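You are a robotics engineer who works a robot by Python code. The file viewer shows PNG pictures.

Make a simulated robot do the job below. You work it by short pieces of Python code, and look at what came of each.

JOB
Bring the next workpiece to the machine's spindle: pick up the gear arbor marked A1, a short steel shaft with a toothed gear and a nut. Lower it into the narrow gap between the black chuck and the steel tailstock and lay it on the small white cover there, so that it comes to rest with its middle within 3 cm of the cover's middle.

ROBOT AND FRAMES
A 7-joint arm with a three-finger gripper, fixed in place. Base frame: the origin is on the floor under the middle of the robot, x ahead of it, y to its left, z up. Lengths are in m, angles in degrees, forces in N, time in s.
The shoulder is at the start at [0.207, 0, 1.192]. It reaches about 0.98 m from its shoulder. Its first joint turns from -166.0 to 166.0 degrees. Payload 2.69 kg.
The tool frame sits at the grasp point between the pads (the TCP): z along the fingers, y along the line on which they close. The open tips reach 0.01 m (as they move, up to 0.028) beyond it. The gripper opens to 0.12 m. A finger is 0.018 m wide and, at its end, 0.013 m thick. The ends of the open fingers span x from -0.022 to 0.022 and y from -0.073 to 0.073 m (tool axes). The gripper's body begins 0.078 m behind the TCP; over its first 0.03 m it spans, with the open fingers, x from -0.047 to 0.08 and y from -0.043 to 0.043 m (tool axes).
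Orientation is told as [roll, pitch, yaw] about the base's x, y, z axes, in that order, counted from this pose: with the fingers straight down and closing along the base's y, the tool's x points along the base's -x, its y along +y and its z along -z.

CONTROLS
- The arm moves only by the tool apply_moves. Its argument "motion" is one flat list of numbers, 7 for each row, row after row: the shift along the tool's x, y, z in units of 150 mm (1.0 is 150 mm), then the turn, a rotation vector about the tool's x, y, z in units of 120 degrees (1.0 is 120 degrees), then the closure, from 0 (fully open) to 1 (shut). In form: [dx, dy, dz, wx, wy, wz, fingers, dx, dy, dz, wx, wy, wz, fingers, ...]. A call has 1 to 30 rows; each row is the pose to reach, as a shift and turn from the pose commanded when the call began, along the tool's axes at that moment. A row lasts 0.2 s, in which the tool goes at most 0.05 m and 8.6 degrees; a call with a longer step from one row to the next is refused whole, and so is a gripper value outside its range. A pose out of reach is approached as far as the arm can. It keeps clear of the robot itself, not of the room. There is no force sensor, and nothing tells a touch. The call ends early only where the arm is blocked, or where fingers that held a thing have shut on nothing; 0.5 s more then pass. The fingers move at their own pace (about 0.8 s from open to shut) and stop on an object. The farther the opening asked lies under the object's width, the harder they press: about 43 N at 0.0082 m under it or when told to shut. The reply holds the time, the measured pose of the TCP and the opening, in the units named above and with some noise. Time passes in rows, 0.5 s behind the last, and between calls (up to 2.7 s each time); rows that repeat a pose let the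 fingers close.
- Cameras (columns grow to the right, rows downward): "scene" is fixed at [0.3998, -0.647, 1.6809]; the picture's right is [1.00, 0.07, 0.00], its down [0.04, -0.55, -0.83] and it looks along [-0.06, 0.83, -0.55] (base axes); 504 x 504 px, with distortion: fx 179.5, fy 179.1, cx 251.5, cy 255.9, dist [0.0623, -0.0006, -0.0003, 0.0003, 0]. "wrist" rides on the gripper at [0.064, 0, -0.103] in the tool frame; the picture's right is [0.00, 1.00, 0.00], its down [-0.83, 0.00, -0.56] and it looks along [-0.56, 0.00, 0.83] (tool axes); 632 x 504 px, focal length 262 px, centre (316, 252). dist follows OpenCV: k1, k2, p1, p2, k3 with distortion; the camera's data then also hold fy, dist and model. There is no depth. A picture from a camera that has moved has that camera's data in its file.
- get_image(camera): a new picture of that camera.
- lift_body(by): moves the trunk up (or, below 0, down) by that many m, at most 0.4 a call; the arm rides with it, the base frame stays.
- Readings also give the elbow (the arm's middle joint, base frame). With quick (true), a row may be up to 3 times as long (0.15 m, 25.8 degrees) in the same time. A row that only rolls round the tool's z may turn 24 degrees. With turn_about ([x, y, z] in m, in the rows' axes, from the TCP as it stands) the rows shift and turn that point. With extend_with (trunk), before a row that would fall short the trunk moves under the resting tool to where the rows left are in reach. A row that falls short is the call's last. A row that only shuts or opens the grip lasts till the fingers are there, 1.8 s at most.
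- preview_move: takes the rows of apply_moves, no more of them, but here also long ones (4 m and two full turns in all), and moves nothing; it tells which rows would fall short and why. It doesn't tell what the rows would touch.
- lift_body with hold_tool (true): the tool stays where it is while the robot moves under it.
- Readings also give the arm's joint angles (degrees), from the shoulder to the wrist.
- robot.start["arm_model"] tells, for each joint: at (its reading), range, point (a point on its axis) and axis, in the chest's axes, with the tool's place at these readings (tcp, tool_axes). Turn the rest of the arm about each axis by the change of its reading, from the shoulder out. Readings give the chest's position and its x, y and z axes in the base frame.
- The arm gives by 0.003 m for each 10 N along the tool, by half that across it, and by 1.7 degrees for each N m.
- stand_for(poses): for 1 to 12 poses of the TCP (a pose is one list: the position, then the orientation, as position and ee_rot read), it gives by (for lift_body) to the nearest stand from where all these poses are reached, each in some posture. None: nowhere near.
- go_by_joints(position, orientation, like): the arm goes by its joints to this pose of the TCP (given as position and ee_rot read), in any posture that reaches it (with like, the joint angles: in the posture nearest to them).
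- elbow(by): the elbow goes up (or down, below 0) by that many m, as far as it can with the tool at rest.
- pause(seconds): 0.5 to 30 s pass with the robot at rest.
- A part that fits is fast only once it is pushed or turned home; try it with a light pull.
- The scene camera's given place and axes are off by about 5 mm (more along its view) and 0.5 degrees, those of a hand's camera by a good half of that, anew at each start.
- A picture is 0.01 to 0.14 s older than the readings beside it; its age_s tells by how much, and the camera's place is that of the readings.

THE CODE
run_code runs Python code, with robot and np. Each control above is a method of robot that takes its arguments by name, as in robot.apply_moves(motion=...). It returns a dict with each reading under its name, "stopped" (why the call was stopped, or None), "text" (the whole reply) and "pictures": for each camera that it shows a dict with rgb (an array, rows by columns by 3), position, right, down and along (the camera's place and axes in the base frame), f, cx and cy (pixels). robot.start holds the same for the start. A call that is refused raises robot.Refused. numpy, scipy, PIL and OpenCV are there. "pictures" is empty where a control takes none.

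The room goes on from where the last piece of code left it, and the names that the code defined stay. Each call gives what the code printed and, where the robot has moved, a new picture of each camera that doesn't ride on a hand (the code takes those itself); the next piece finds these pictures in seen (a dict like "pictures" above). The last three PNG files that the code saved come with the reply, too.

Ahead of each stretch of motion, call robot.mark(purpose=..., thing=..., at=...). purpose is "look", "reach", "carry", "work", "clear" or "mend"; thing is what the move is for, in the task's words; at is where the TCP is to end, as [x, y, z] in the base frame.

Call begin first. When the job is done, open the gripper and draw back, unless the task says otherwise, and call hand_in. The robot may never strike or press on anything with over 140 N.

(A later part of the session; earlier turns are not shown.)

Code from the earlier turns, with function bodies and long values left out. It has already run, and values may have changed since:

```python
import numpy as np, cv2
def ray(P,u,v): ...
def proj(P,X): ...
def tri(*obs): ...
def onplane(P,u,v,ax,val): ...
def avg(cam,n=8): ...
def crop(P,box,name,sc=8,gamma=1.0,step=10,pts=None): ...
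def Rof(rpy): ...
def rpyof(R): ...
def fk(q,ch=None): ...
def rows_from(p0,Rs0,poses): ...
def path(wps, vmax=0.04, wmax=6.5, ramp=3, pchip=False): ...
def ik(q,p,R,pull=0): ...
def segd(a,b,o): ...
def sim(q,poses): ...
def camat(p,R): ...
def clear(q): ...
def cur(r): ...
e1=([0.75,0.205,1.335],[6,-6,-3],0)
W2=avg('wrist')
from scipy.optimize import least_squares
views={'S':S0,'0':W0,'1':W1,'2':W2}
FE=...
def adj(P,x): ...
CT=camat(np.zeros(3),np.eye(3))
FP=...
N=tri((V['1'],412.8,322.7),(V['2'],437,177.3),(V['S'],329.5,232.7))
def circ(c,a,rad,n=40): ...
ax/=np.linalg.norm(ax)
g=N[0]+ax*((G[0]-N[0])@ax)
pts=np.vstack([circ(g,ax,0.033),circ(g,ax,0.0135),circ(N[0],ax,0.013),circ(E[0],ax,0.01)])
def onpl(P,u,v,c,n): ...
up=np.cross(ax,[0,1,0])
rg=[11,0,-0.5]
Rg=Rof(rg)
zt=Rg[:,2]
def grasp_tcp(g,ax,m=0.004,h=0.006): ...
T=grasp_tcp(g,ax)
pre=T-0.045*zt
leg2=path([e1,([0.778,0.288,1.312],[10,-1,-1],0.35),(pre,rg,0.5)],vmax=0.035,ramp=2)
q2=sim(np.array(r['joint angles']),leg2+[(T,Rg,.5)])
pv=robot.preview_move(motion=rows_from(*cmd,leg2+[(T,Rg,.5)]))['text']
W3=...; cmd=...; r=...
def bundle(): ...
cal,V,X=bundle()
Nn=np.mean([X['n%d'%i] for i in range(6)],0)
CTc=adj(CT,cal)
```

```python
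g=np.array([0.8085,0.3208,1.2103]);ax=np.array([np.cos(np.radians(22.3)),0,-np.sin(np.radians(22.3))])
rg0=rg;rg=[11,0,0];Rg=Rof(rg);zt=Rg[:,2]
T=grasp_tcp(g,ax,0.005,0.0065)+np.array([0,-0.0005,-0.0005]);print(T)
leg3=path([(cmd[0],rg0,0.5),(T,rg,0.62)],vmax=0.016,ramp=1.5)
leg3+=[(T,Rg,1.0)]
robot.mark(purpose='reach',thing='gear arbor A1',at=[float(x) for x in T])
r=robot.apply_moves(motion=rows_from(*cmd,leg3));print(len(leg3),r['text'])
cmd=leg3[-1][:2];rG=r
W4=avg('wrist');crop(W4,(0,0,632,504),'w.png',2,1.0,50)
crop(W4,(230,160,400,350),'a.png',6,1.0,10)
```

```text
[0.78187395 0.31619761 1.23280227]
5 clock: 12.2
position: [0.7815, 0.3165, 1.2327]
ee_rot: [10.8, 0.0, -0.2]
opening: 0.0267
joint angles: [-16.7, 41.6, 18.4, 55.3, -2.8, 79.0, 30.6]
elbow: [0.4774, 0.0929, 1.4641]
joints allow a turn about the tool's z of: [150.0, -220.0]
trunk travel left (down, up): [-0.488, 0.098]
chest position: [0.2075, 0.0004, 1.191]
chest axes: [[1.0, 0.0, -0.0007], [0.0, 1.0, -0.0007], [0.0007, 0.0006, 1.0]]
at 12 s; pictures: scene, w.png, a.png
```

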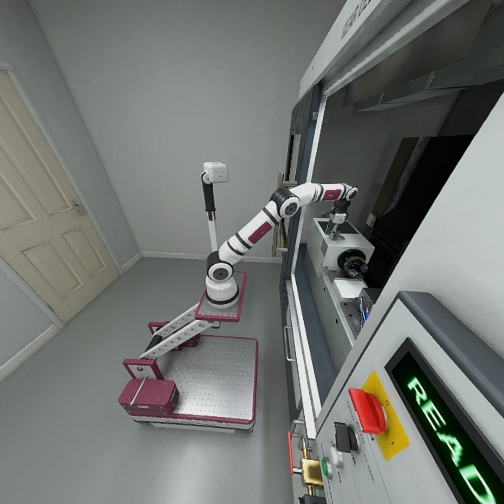

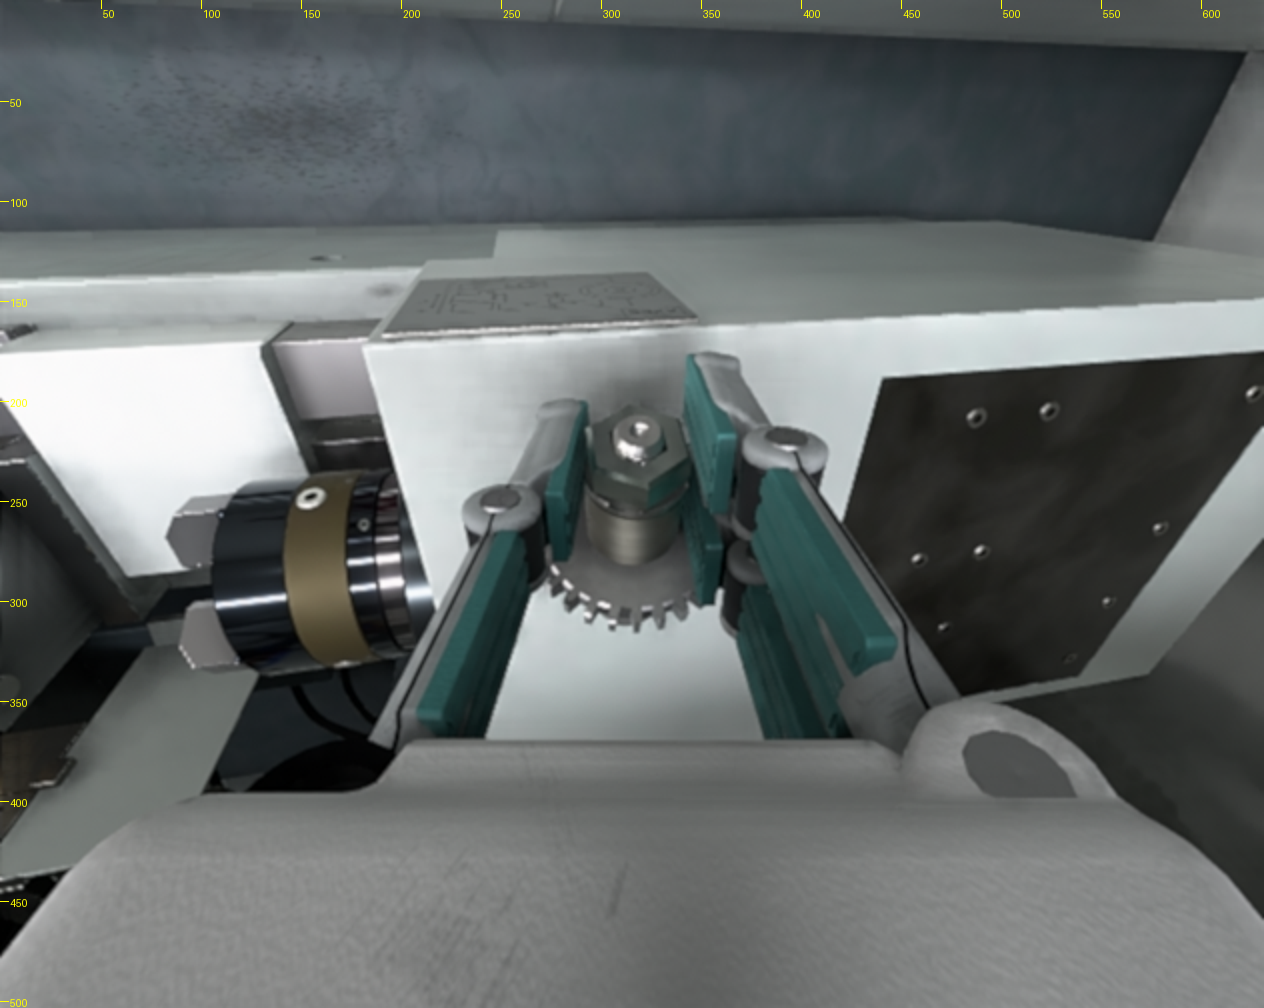

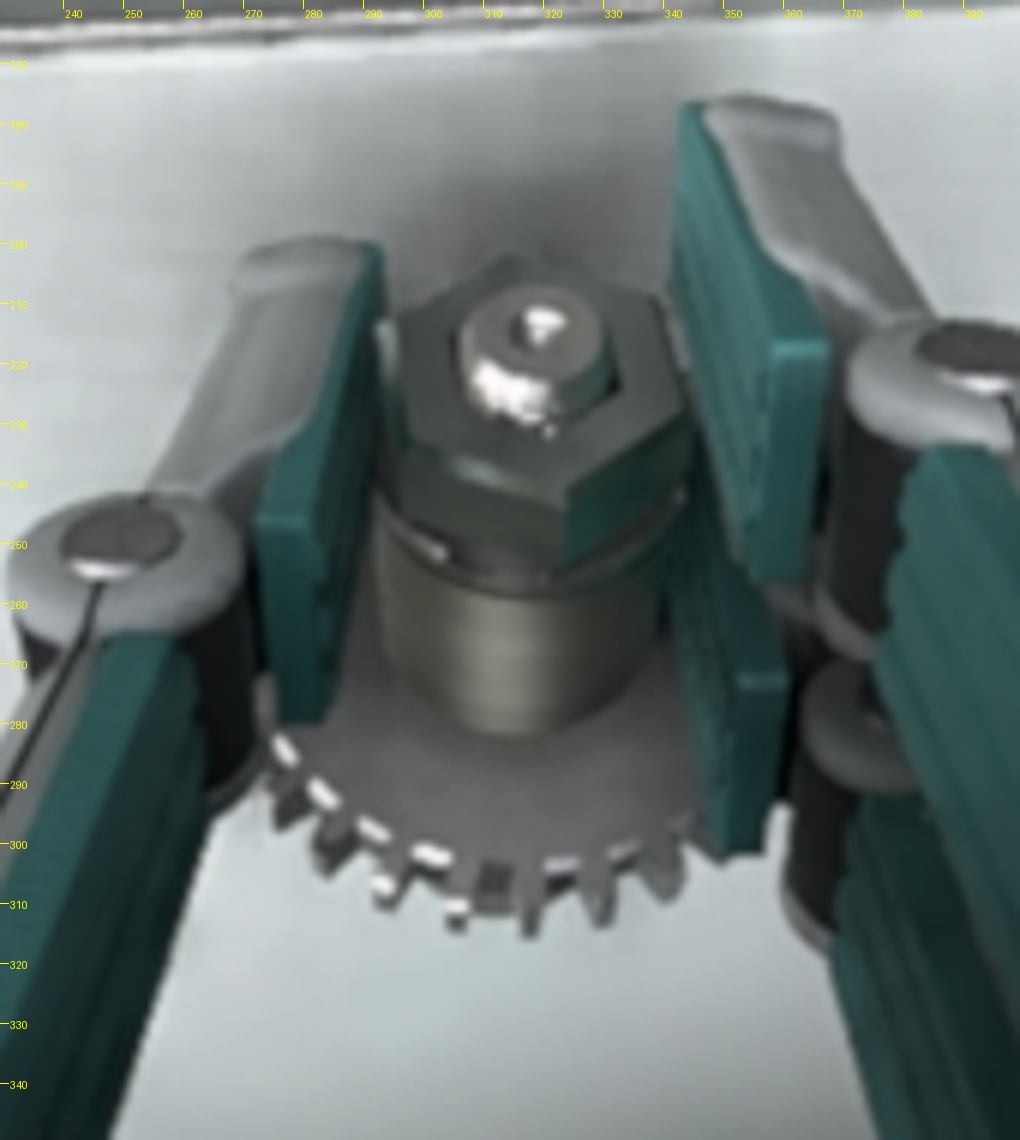

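```python
PL=T+np.array([0.876-0.8185,0.076-0.3205,-0.160]);print(PL)
L1=T+np.array([0.002,-0.018,0.032])
leg4=path([(T,rg,1),(T+np.array([0,-0.003,0.016]),rg,1),(L1,rg,1)],vmax=0.016,ramp=1.5,pchip=True)
robot.mark(purpose='carry',thing='gear arbor A1',at=[float(x) for x in PL])
r=robot.apply_moves(motion=rows_from(*cmd,leg4));print(len(leg4),r['text'])
cmd=leg4[-1][:2]
W5=avg('wrist');crop(W5,(0,0,632,504),'w.png',2,1.0,50)
crop(W5,(230,160,400,350),'a.png',6,1.0,10)
S5=avg('scene');crop(S5,(310,195,380,265),'c.png',12,0.8,10)
```

```text
[0.83937395 0.07169761 1.07280227]
4 clock: 13.5
position: [0.7837, 0.2993, 1.2649]
ee_rot: [10.8, 0.3, 0.0]
opening: 0.0267
joint angles: [-15.5, 40.8, 18.4, 51.4, -2.3, 84.1, 29.3]
elbow: [0.4757, 0.0877, 1.4635]
joints allow a turn about the tool's z of: [150.0, -220.0]
trunk travel left (down, up): [-0.488, 0.098]
chest position: [0.2085, 0.0007, 1.191]
chest axes: [[1.0, 0.0, -0.0009], [-0.0001, 1.0, -0.0008], [0.0009, 0.0008, 1.0]]
at 14 s; pictures: scene, w.png, a.png, c.png
```

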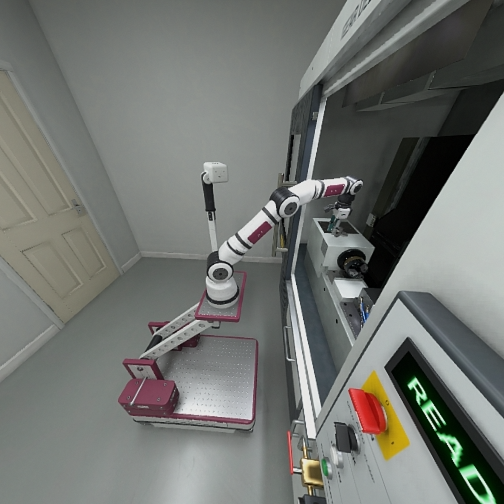

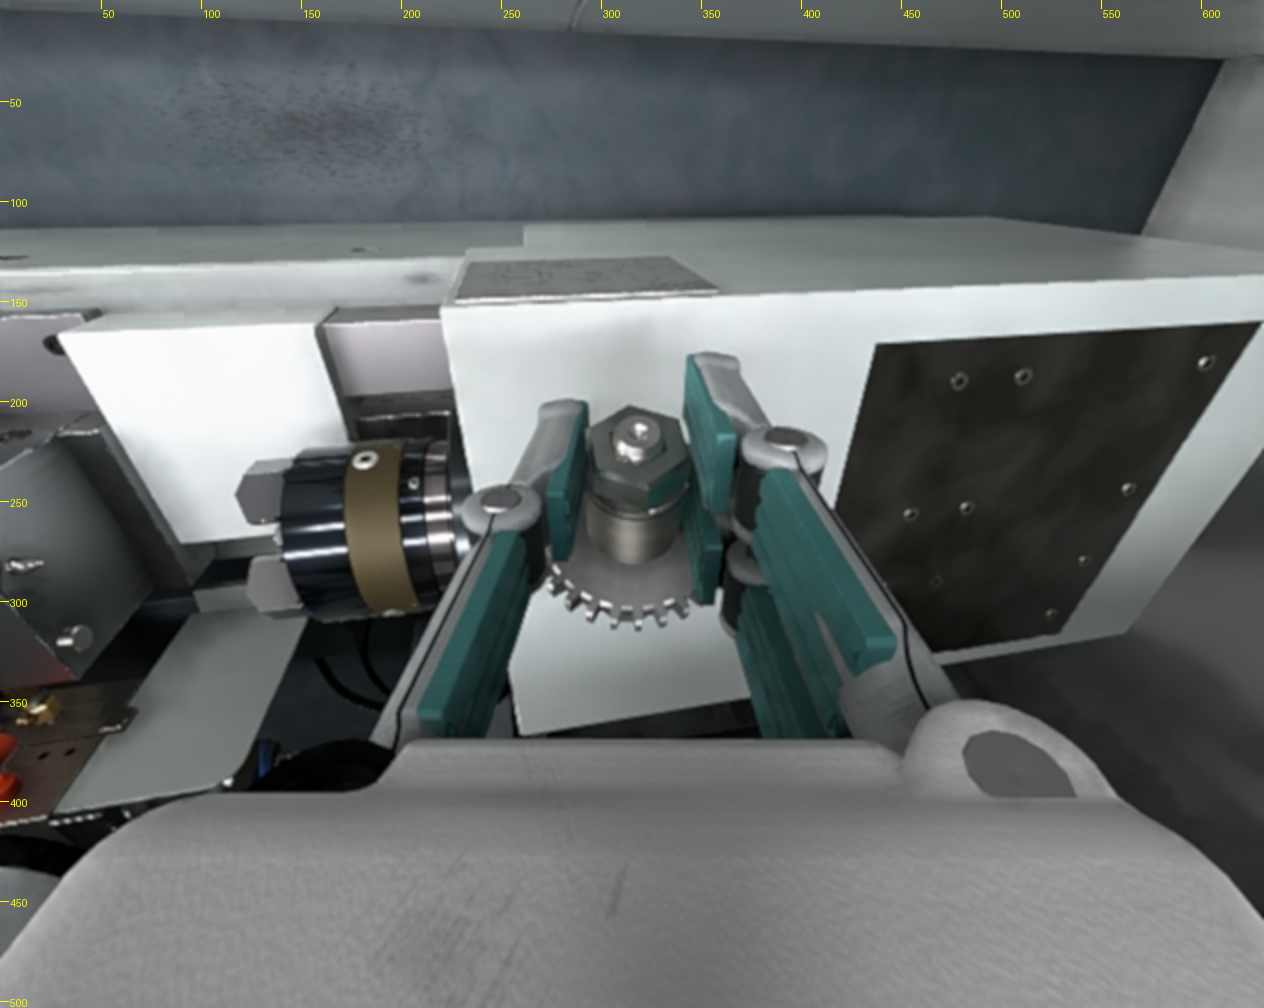

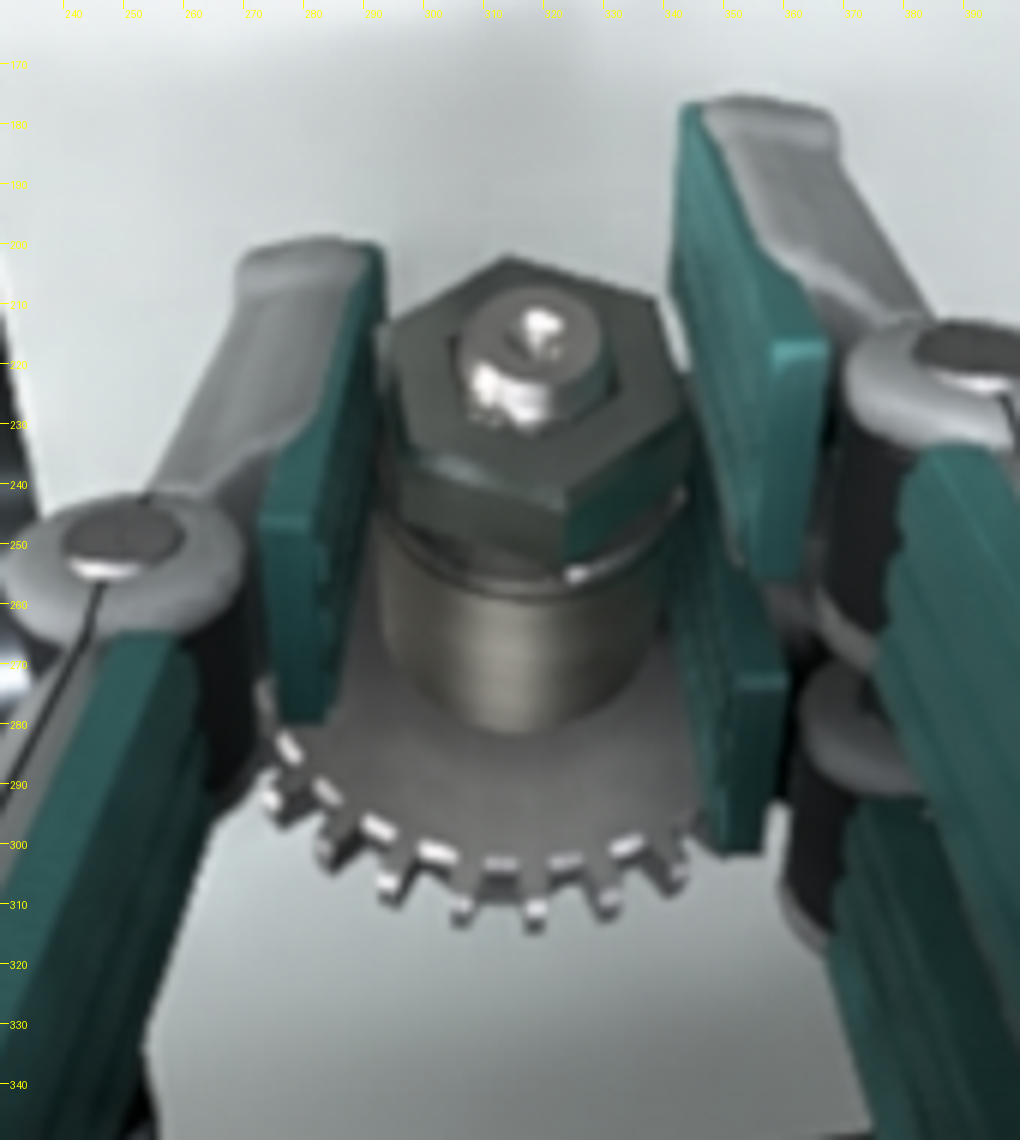

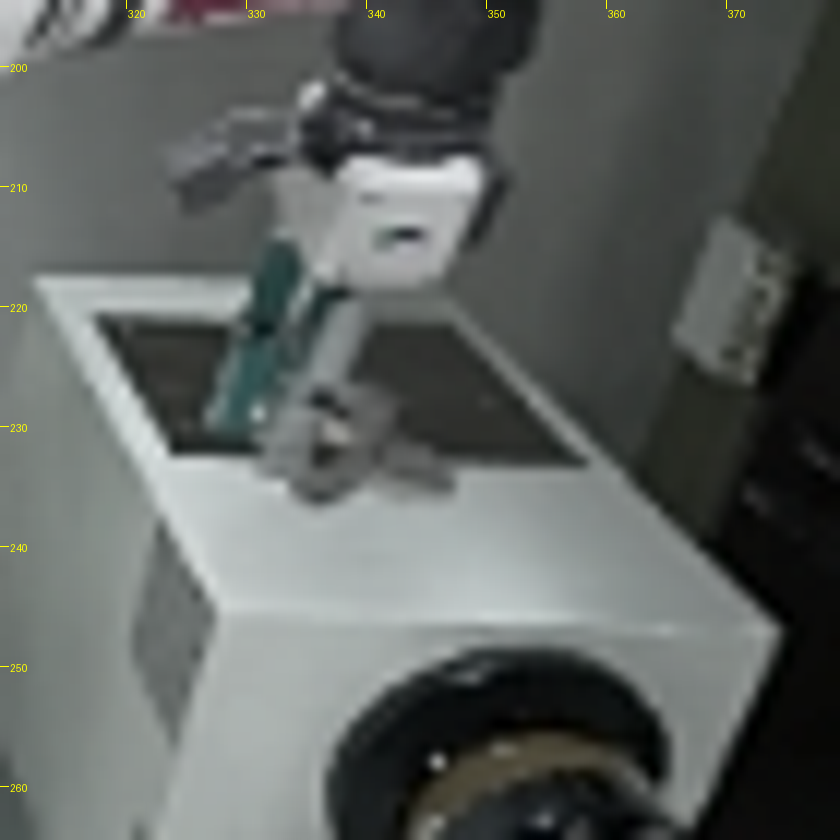

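```python
PL=np.array([0.839,0.075,1.0728])
H=PL+np.array([0,-0.004,0.022])
leg5=path([(L1,rg,1),([0.803,0.19,1.27],rg,1),([0.828,0.088,1.25],rg,1),([0.838,0.060,1.195],rg,1),([0.839,0.064,1.14],rg,1),(H,rg,1)],vmax=lambda s:np.interp(s,[0,0.5,0.75,1],[0.036,0.036,0.022,0.016]),ramp=2.5,pchip=True)
sim(np.array(r['joint angles']),leg5)
pv=robot.preview_move(motion=rows_from(*cmd,leg5+[(PL,Rg,1)]))['text'];print(pv)
if pv.startswith('every'):
    robot.mark(purpose='carry',thing='gear arbor A1',at=[float(x) for x in PL])
    r=robot.apply_moves(motion=rows_from(*cmd,leg5));print(len(leg5),r['text'])
    cmd=leg5[-1][:2]
    W6=avg('wrist');V6=adj(W6,cal)
    cp=proj(V6,np.array([X['cn-'],X['cn+'],X['cf-'],X['s1'],X['s2'],X['s3'],X['ring'],[0.876,0.0873,1.018]]));print(cp)
    crop(W6,(0,0,632,504),'w.png',2,1.0,50,cp)
    S6=avg('scene');crop(S6,(320,230,400,310),'c.png',12,0.8,10)
```

```text
[0.786 0.287 1.266] [11.  0.  0.] [-14.  40.  18.  53.  -2.  83.  28.] el [0.48 0.08 1.47] arm 0.138 hand 0.051 err 0.0000
[0.789 0.263 1.268] [11.  0.  0.] [-12.  39.  18.  54.  -2.  83.  26.] el [0.47 0.07 1.47] arm 0.155 hand 0.063 err 0.0000
[0.795 0.228 1.27 ] [11.  0.  0.] [-8. 38. 18. 56. -1. 83. 23.] el [0.47 0.05 1.48] arm 0.182 hand 0.090 err 0.0000
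[0.802 0.194 1.27 ] [11.  0.  0.] [-5. 37. 18. 57. -1. 83. 19.] el [0.47 0.03 1.48] arm 0.209 hand 0.122 err 0.0000
[0.81  0.159 1.268] [11.  0.  0.] [-2. 37. 18. 57. -0. 84. 16.] el [0.47 0.02 1.48] arm 0.236 hand 0.155 err 0.0000
[0.818 0.125 1.263] [11.  0.  0.] [ 1. 38. 18. 58. -0. 84. 13.] el [0.48 0.   1.48] arm 0.262 hand 0.189 err 0.0000
[0.826 0.093 1.252] [11.  0.  0.] [ 4. 39. 18. 57. -0. 83. 10.] el [ 0.48 -0.01  1.47] arm 0.286 hand 0.220 err 0.0000
[0.833 0.072 1.233] [11.  0.  0.] [ 6. 40. 17. 59. -0. 81.  7.] el [ 0.49 -0.02  1.47] arm 0.301 hand 0.239 err 0.0000
[0.837 0.062 1.209] [11.  0.  0.] [ 7. 41. 17. 61. -0. 78.  6.] el [ 0.49 -0.02  1.46] arm 0.309 hand 0.249 err 0.0000
[0.838 0.06  1.186] [11.  0.  0.] [ 7. 42. 17. 63. -0. 75.  5.] el [ 0.49 -0.03  1.46] arm 0.312 hand 0.251 err 0.0000
[0.839 0.062 1.166] [11.  0.  0.] [ 7. 42. 17. 65. -0. 72.  5.] el [ 0.5  -0.03  1.46] arm 0.312 hand 0.251 err 0.0000
[0.839 0.063 1.146] [11.  0.  0.] [ 7. 43. 17. 67. -1. 70.  5.] el [ 0.5  -0.03  1.45] arm 0.311 hand 0.250 err 0.0000
[0.839 0.065 1.128] [11.  0.  0.] [ 7. 44. 17. 69. -1. 67.  5.] el [ 0.5  -0.03  1.45] arm 0.311 hand 0.248 err 0.0000
[0.839 0.068 1.111] [11.  0.  0.] [ 7. 45. 17. 70. -1. 65.  5.] el [ 0.51 -0.03  1.44] arm 0.310 hand 0.246 err 0.0000
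[0.839 0.07  1.1  ] [11.  0.  0.] [ 7. 45. 17. 71. -1. 64.  5.] el [ 0.51 -0.03  1.44] arm 0.309 hand 0.245 err 0.0000
[0.839 0.071 1.095] [11.  0.  0.] [ 7. 46. 17. 71. -1. 63.  5.] el [ 0.51 -0.03  1.44] arm 0.308 hand 0.244 err 0.0000
every row is in reach
16 clock: 17.2
position: [0.8377, 0.0702, 1.0951]
ee_rot: [10.7, 0.1, -0.1]
opening: 0.0267
joint angles: [7.4, 45.4, 17.5, 71.7, -1.7, 63.3, 5.9]
elbow: [0.5117, -0.028, 1.442]
joints allow a turn about the tool's z of: [190.0, -210.0]
trunk travel left (down, up): [-0.488, 0.098]
chest position: [0.2085, 0.0, 1.19]
chest axes: [[1.0, 0.0, -0.001], [0.0, 1.0, -0.0002], [0.001, 0.0002, 1.0]]
[[211.7613848  136.05907777]
 [415.4488599  129.06521624]
 [245.35655454 309.71471287]
 [188.69604996 149.31176033]
 [ 82.36709063 153.16316675]
 [499.9059118  160.08205795]
 [538.98022679 255.40922614]
 [318.2286322  232.93538993]]
at 17 s; pictures: scene, w.png, c.png
```

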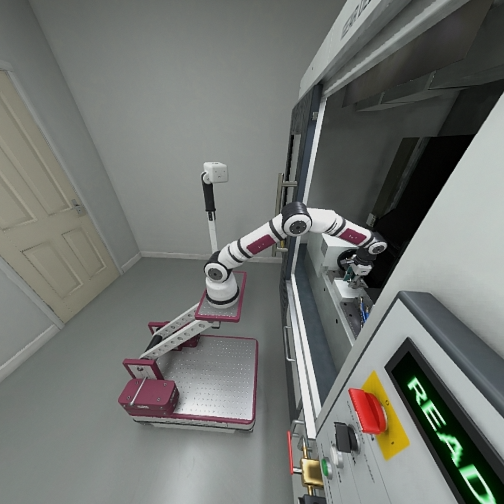

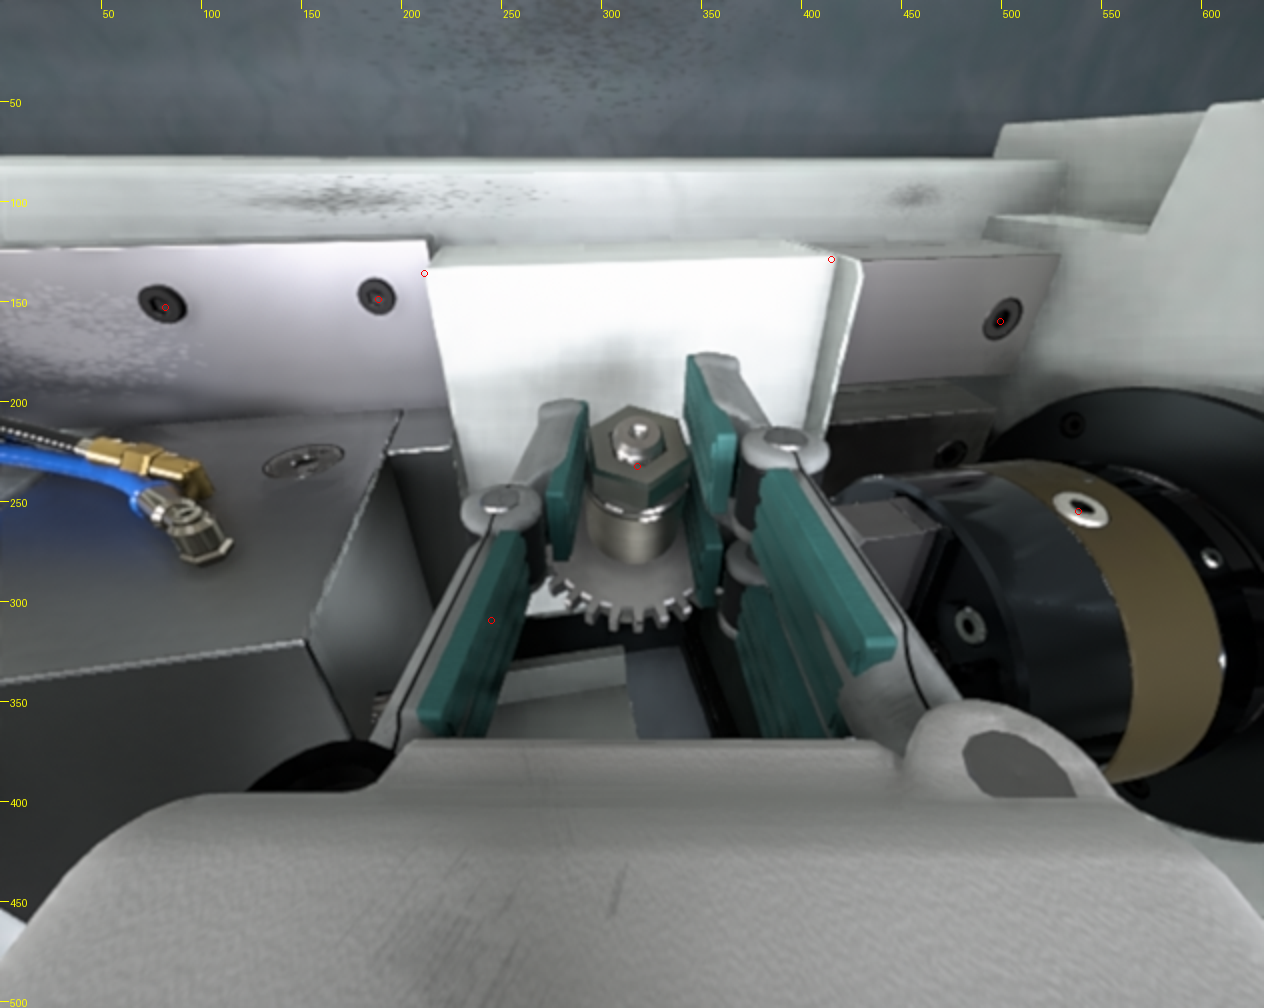

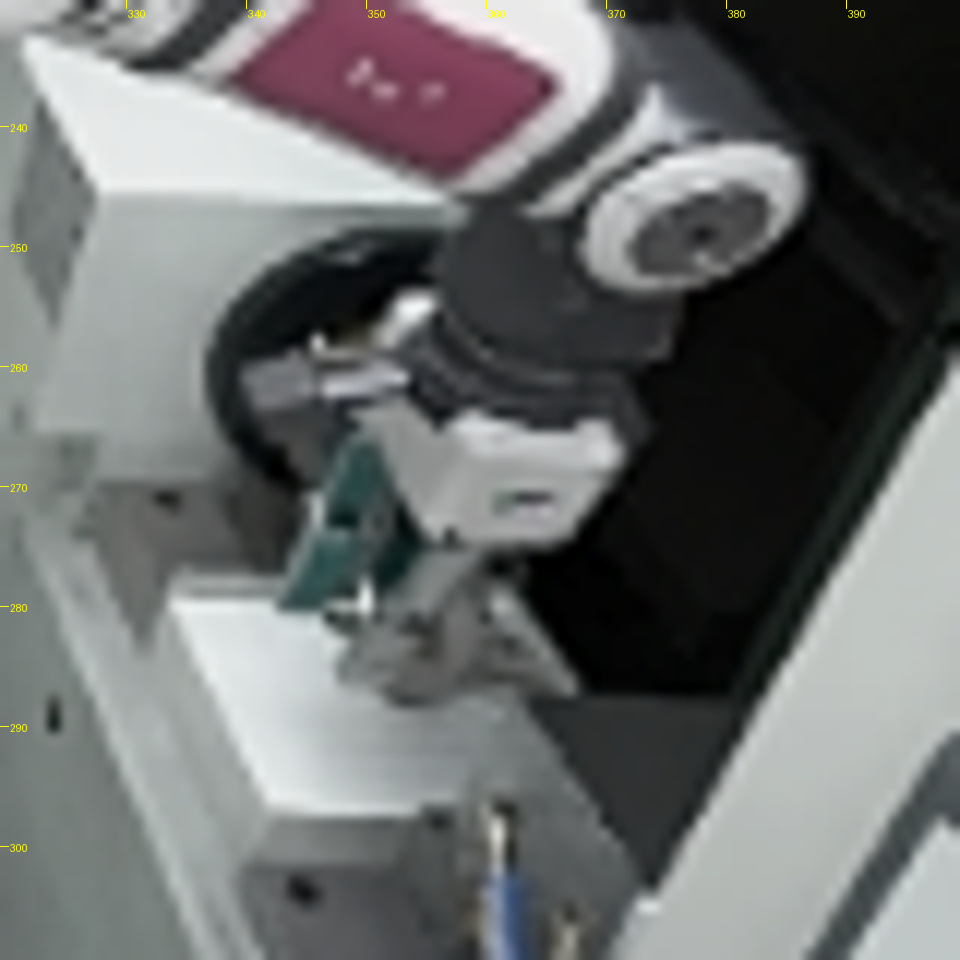

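```python
crop(W6,(60,105,260,255),'a.png',6,2.0,10)
crop(W6,(390,105,570,280),'b.png',6,2.0,10)
crop(W6,(230,160,400,350),'c.png',6,1.0,10)
```

```text
at 17 s; pictures: a.png, b.png, c.png
```

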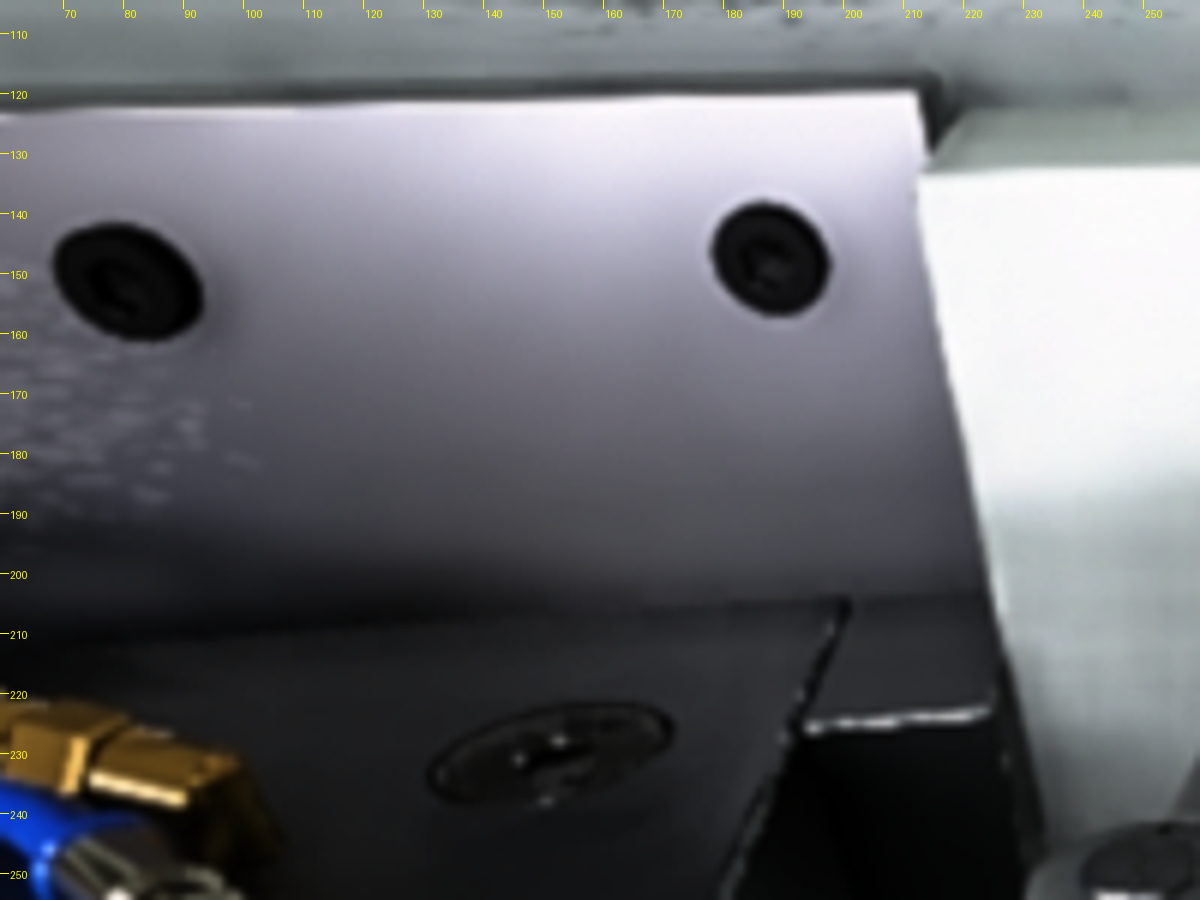

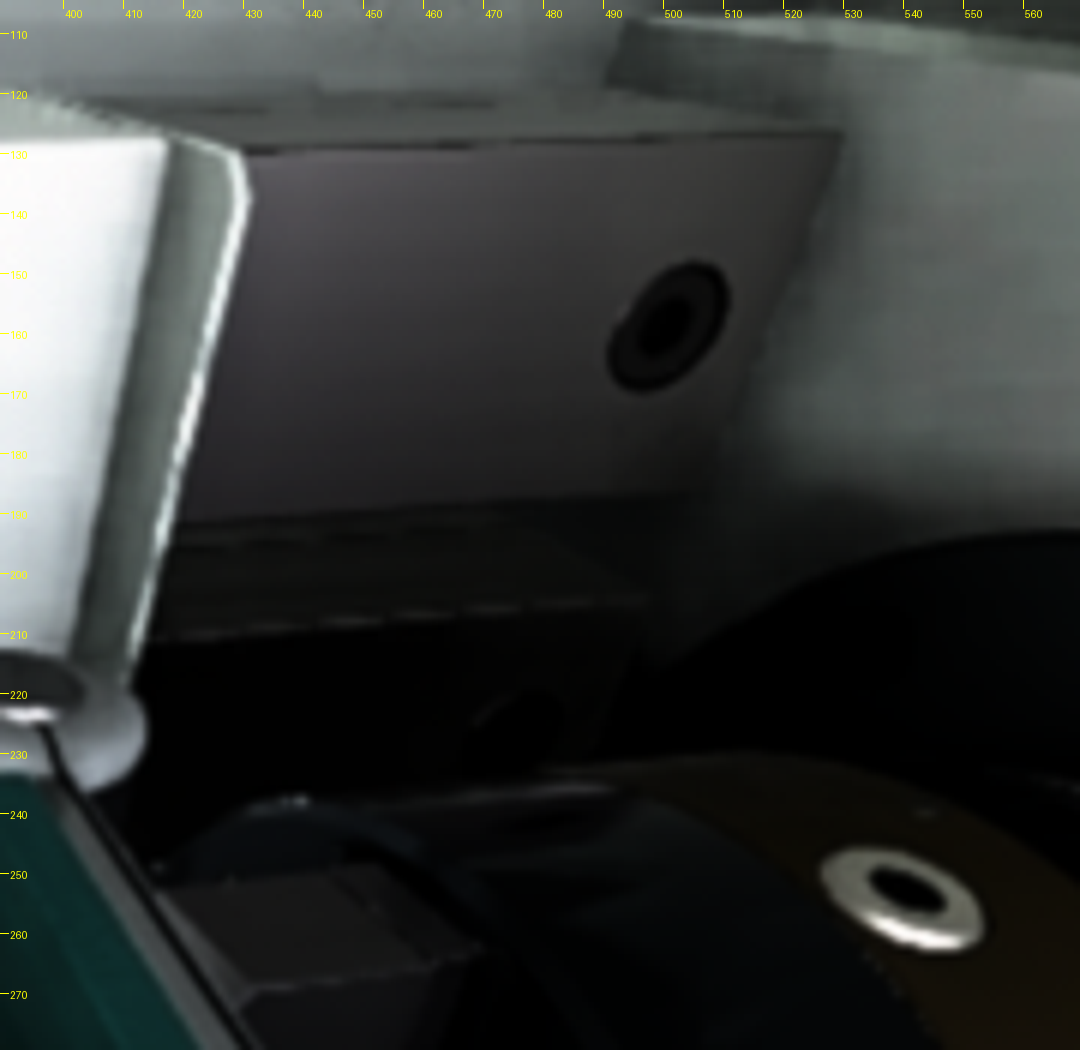

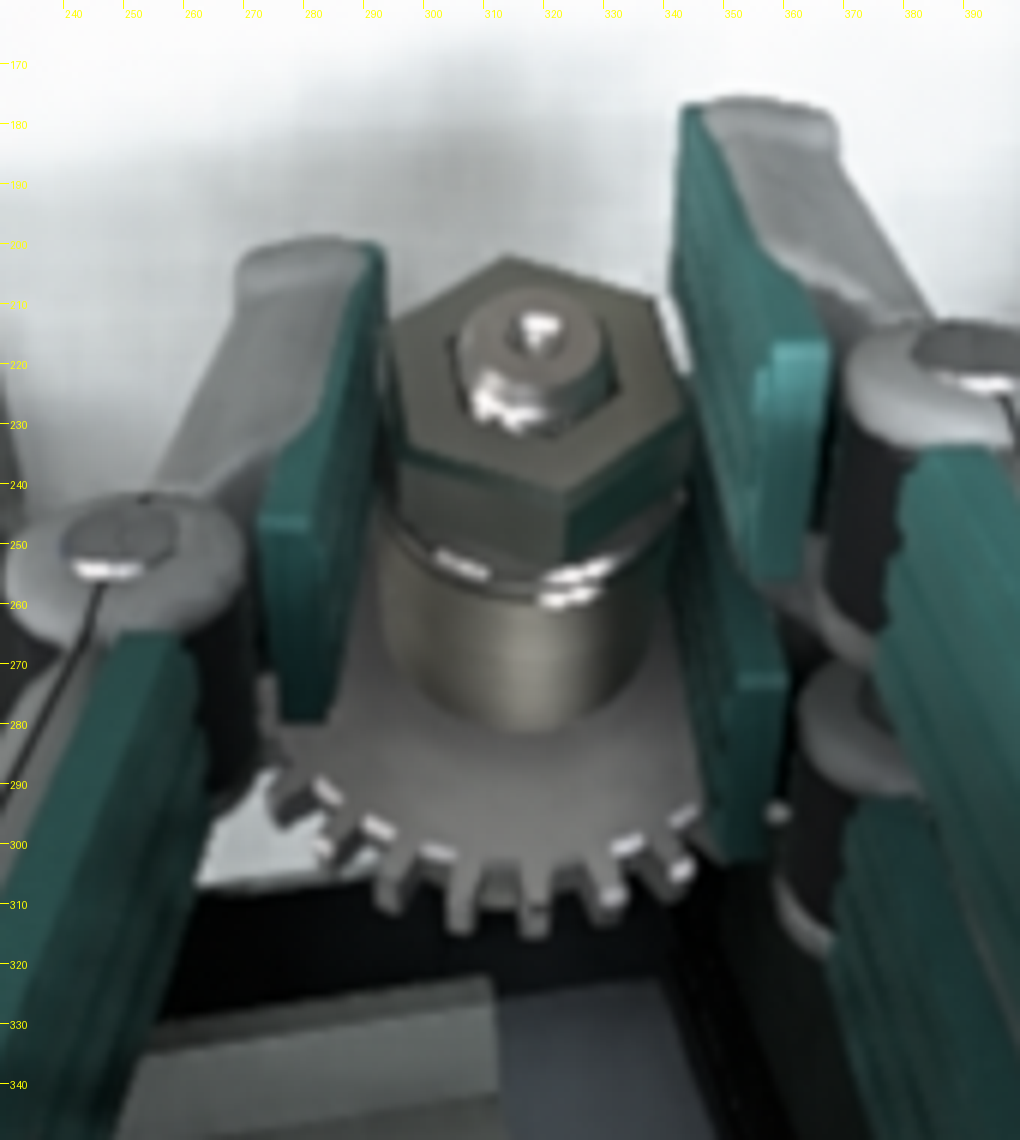

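```python
views['6']=W6;views['4']=W4
for k,uv in {'cn-':(211.7,133.5),'cn+':(417.5,127.5),'s1':(187.8,147.5),'s2':(80.8,151.3),'s3':(501,158.8),'ring':(540,254.2)}.items(): FE[k]['6']=uv
FE['cn+'].pop('3')
for k,uv in {'hn':(181.3,172),'m1':(487.8,208),'m2':(524.5,205),'m3':(579.7,263.5),'m4':(490.2,275.2),'mc':(440.7,189),'ring':(155.2,248.3)}.items(): FE[k]['4']=uv
cal,V,X=bundle()
print('dz',X['hn'][2]-X['cn-'][2], 'cam4 above hs',V['4']['position'][2]-X['hn'][2],'cam6 above cover',V['6']['position'][2]-X['cn-'][2])
print(onplane(V['6'],275,307,2,X['cn-'][2]))
print('jaw',tri((V['2'],243.2,214),(V['3'],107,243)),onplane(V['6'],431,269.5,2,1.1))
```

```text
[-0.0008  0.0005 -0.0014  0.0001  0.0015 -0.0016  0.0007 -0.001  -0.0032
  0.0022  0.     -0.0025] 0.2327064793554103 [-0.2  0.5 -0.1  0.6 -0.2 -0.1  0.  -0.3  0.2 -0.3  0.5 -0.5]
[[ 0.0001 -0.      0.      0.0004  0.0009 -0.0003]
 [ 0.0001  0.0003  0.0001 -0.0019  0.0001 -0.0001]
 [-0.0002  0.0001 -0.0006  0.0003 -0.001   0.0008]
 [ 0.0001 -0.0007  0.0004  0.001   0.0001  0.0004]
 [-0.      0.0001  0.0003 -0.0003  0.0002 -0.0003]
 [-0.0002  0.     -0.0004 -0.0002 -0.0004 -0.0002]]
cn- [0.8009 0.0216 1.0194]
cn+ [0.8006 0.1545 1.0194]
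cf- [0.9489 0.02   1.018 ]
hn [0.7605 0.25   1.1782]
hf [1.0004 0.2499 1.1783]
h1 [0.7739 0.1697 0.9282]
h2 [ 0.774  -0.0494  0.9282]
s1 [8.129e-01 6.000e-04 9.962e-01]
s2 [ 0.8129 -0.064   0.9962]
s3 [0.8251 0.2329 1.0169]
ring [0.8495 0.1881 1.1072]
door [0.5629 0.3051 0.8684]
m1 [0.7993 0.4606 1.1779]
m2 [0.7987 0.4921 1.179 ]
m3 [0.8697 0.5946 1.178 ]
m4 [0.8688 0.4917 1.179 ]
mc [0.7803 0.4142 1.1796]
n0 [0.7683 0.3207 1.2152]
n1 [0.7711 0.3322 1.2191]
n2 [0.776  0.3322 1.2317]
n3 [0.7782 0.3206 1.2391]
n4 [0.7768 0.3095 1.2311]
n5 [0.7716 0.3097 1.2186]
dz 0.15881752610342703 cam4 above hs 0.15718080560220082 cam6 above cover 0.1773542897757301
[0.9498 0.0469 1.0194]
jaw (array([0.8644, 0.121 , 1.106 ]), [0.0003, 0.0003]) [0.8572 0.1317 1.1   ]
at 17 s; pictures: none, as the robot has not moved
```

```python
PL=np.array([0.840,0.0765,H[2]-0.021])
leg6=path([(H,rg,1),(H+np.array([0.0008,0.0045,-0.011]),rg,1),(PL,rg,1)],vmax=0.008,ramp=2,pchip=True)
robot.mark(purpose='carry',thing='gear arbor A1',at=[float(x) for x in PL])
r=robot.apply_moves(motion=rows_from(*cmd,leg6));print(len(leg6),r['text'])
cmd=leg6[-1][:2]
W7=avg('wrist');V7=adj(W7,cal);print(V7['position'][2]-X['cn-'][2])
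crop(W7,(0,0,632,504),'w.png',2,1.0,50)
crop(W7,(230,160,400,350),'a.png',6,1.0,10)
S7=avg('scene');crop(S7,(320,250,390,310),'c.png',14,0.8,10)
```

```text
5 clock: 18.4
position: [0.8405, 0.076, 1.075]
ee_rot: [10.7, -0.3, -0.2]
opening: 0.0267
joint angles: [6.8, 46.6, 17.2, 72.7, -1.9, 60.7, 6.1]
elbow: [0.5156, -0.0257, 1.434]
joints allow a turn about the tool's z of: [190.0, -210.0]
trunk travel left (down, up): [-0.488, 0.098]
chest position: [0.2084, 0.0, 1.19]
chest axes: [[1.0, 0.0, -0.0009], [0.0, 1.0, -0.0002], [0.0009, 0.0002, 1.0]]
0.15756810261026732
at 18 s; pictures: scene, w.png, a.png, c.png
```

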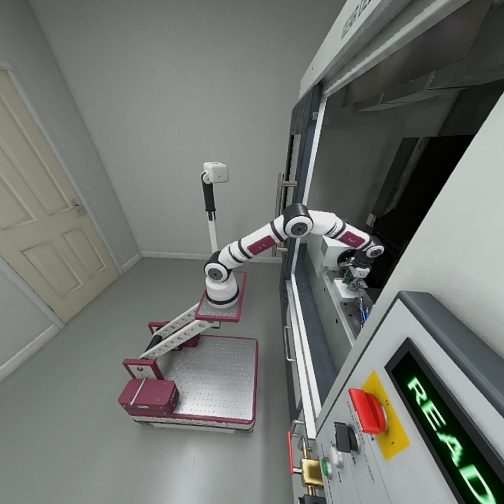

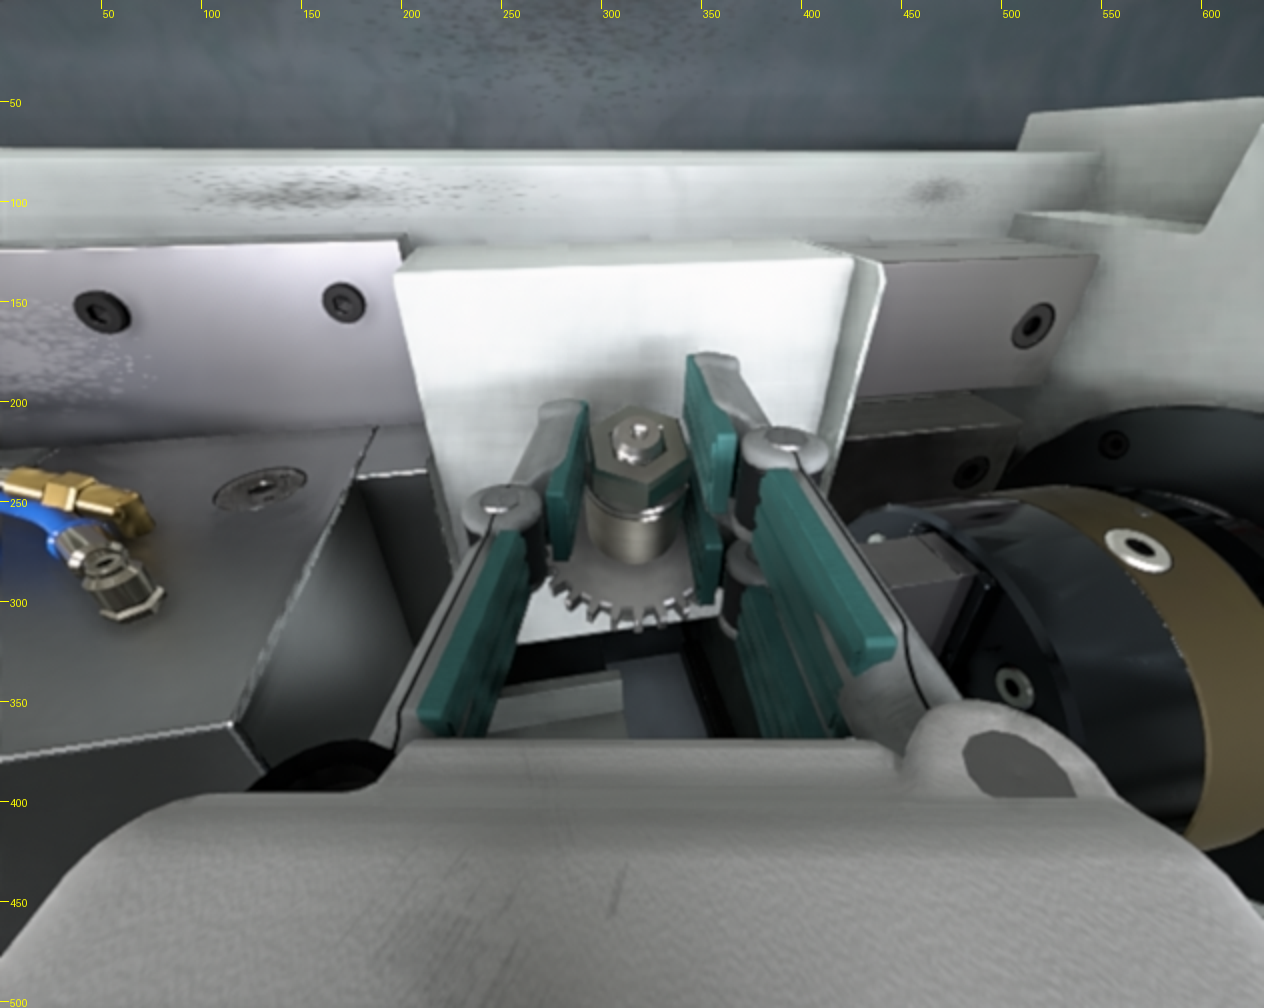

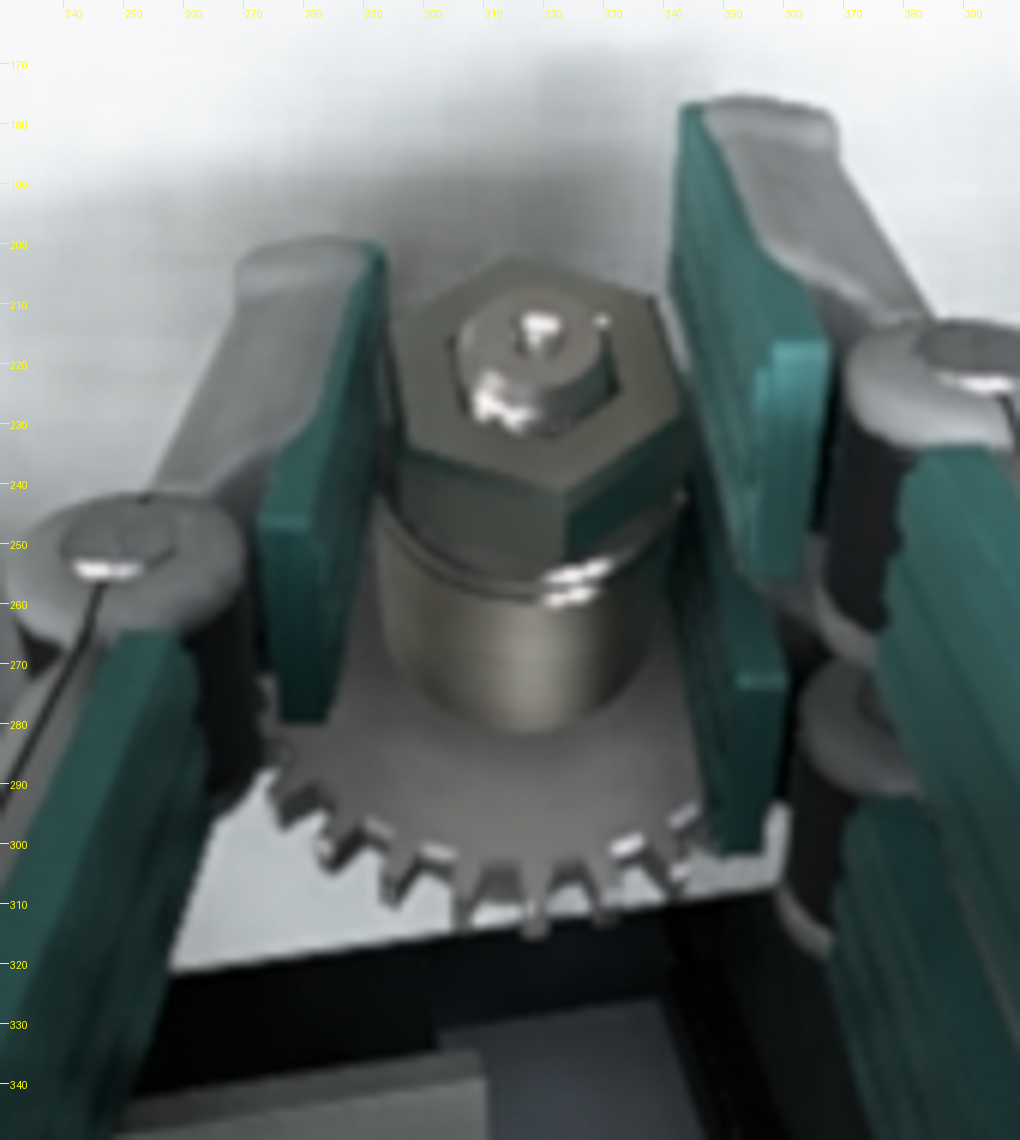

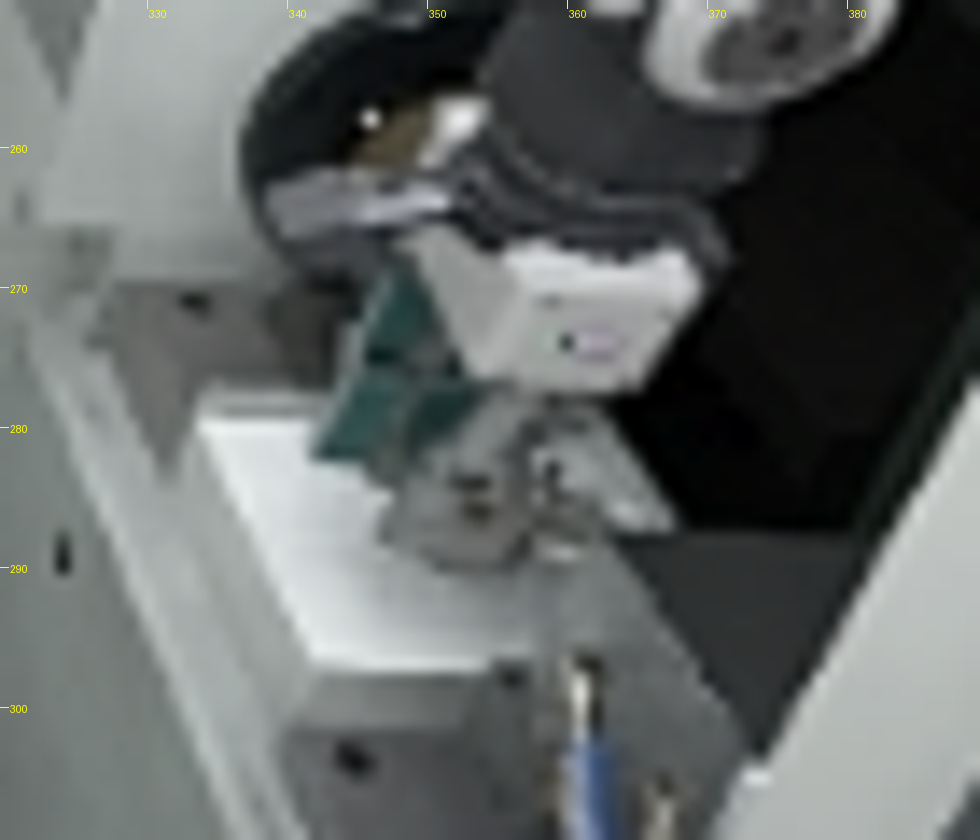

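```python
OUT=np.array([0.72,0.055,1.23])
robot.mark(purpose='clear',thing='gear arbor A1',at=[float(x) for x in OUT])
r=robot.apply_moves(motion=[0,0,0,0,0,0,0.77, 0,0,0,0,0,0,0.67]);print(r['text'])
W8=avg('wrist')
crop(W8,(0,0,632,504),'w.png',2,1.0,50)
crop(W8,(230,160,400,350),'a.png',6,1.0,10)
```

```text
clock: 19.0
position: [0.8394, 0.0767, 1.0733]
ee_rot: [10.8, 0.2, -0.1]
opening: 0.0392
joint angles: [6.7, 47.1, 17.2, 72.1, -1.9, 61.4, 6.2]
elbow: [0.5201, -0.0235, 1.4311]
joints allow a turn about the tool's z of: [190.0, -210.0]
trunk travel left (down, up): [-0.488, 0.098]
chest position: [0.2083, 0.0, 1.19]
chest axes: [[1.0, 0.0, -0.0008], [0.0, 1.0, -0.0002], [0.0008, 0.0002, 1.0]]
at 19 s; pictures: scene, w.png, a.png
```

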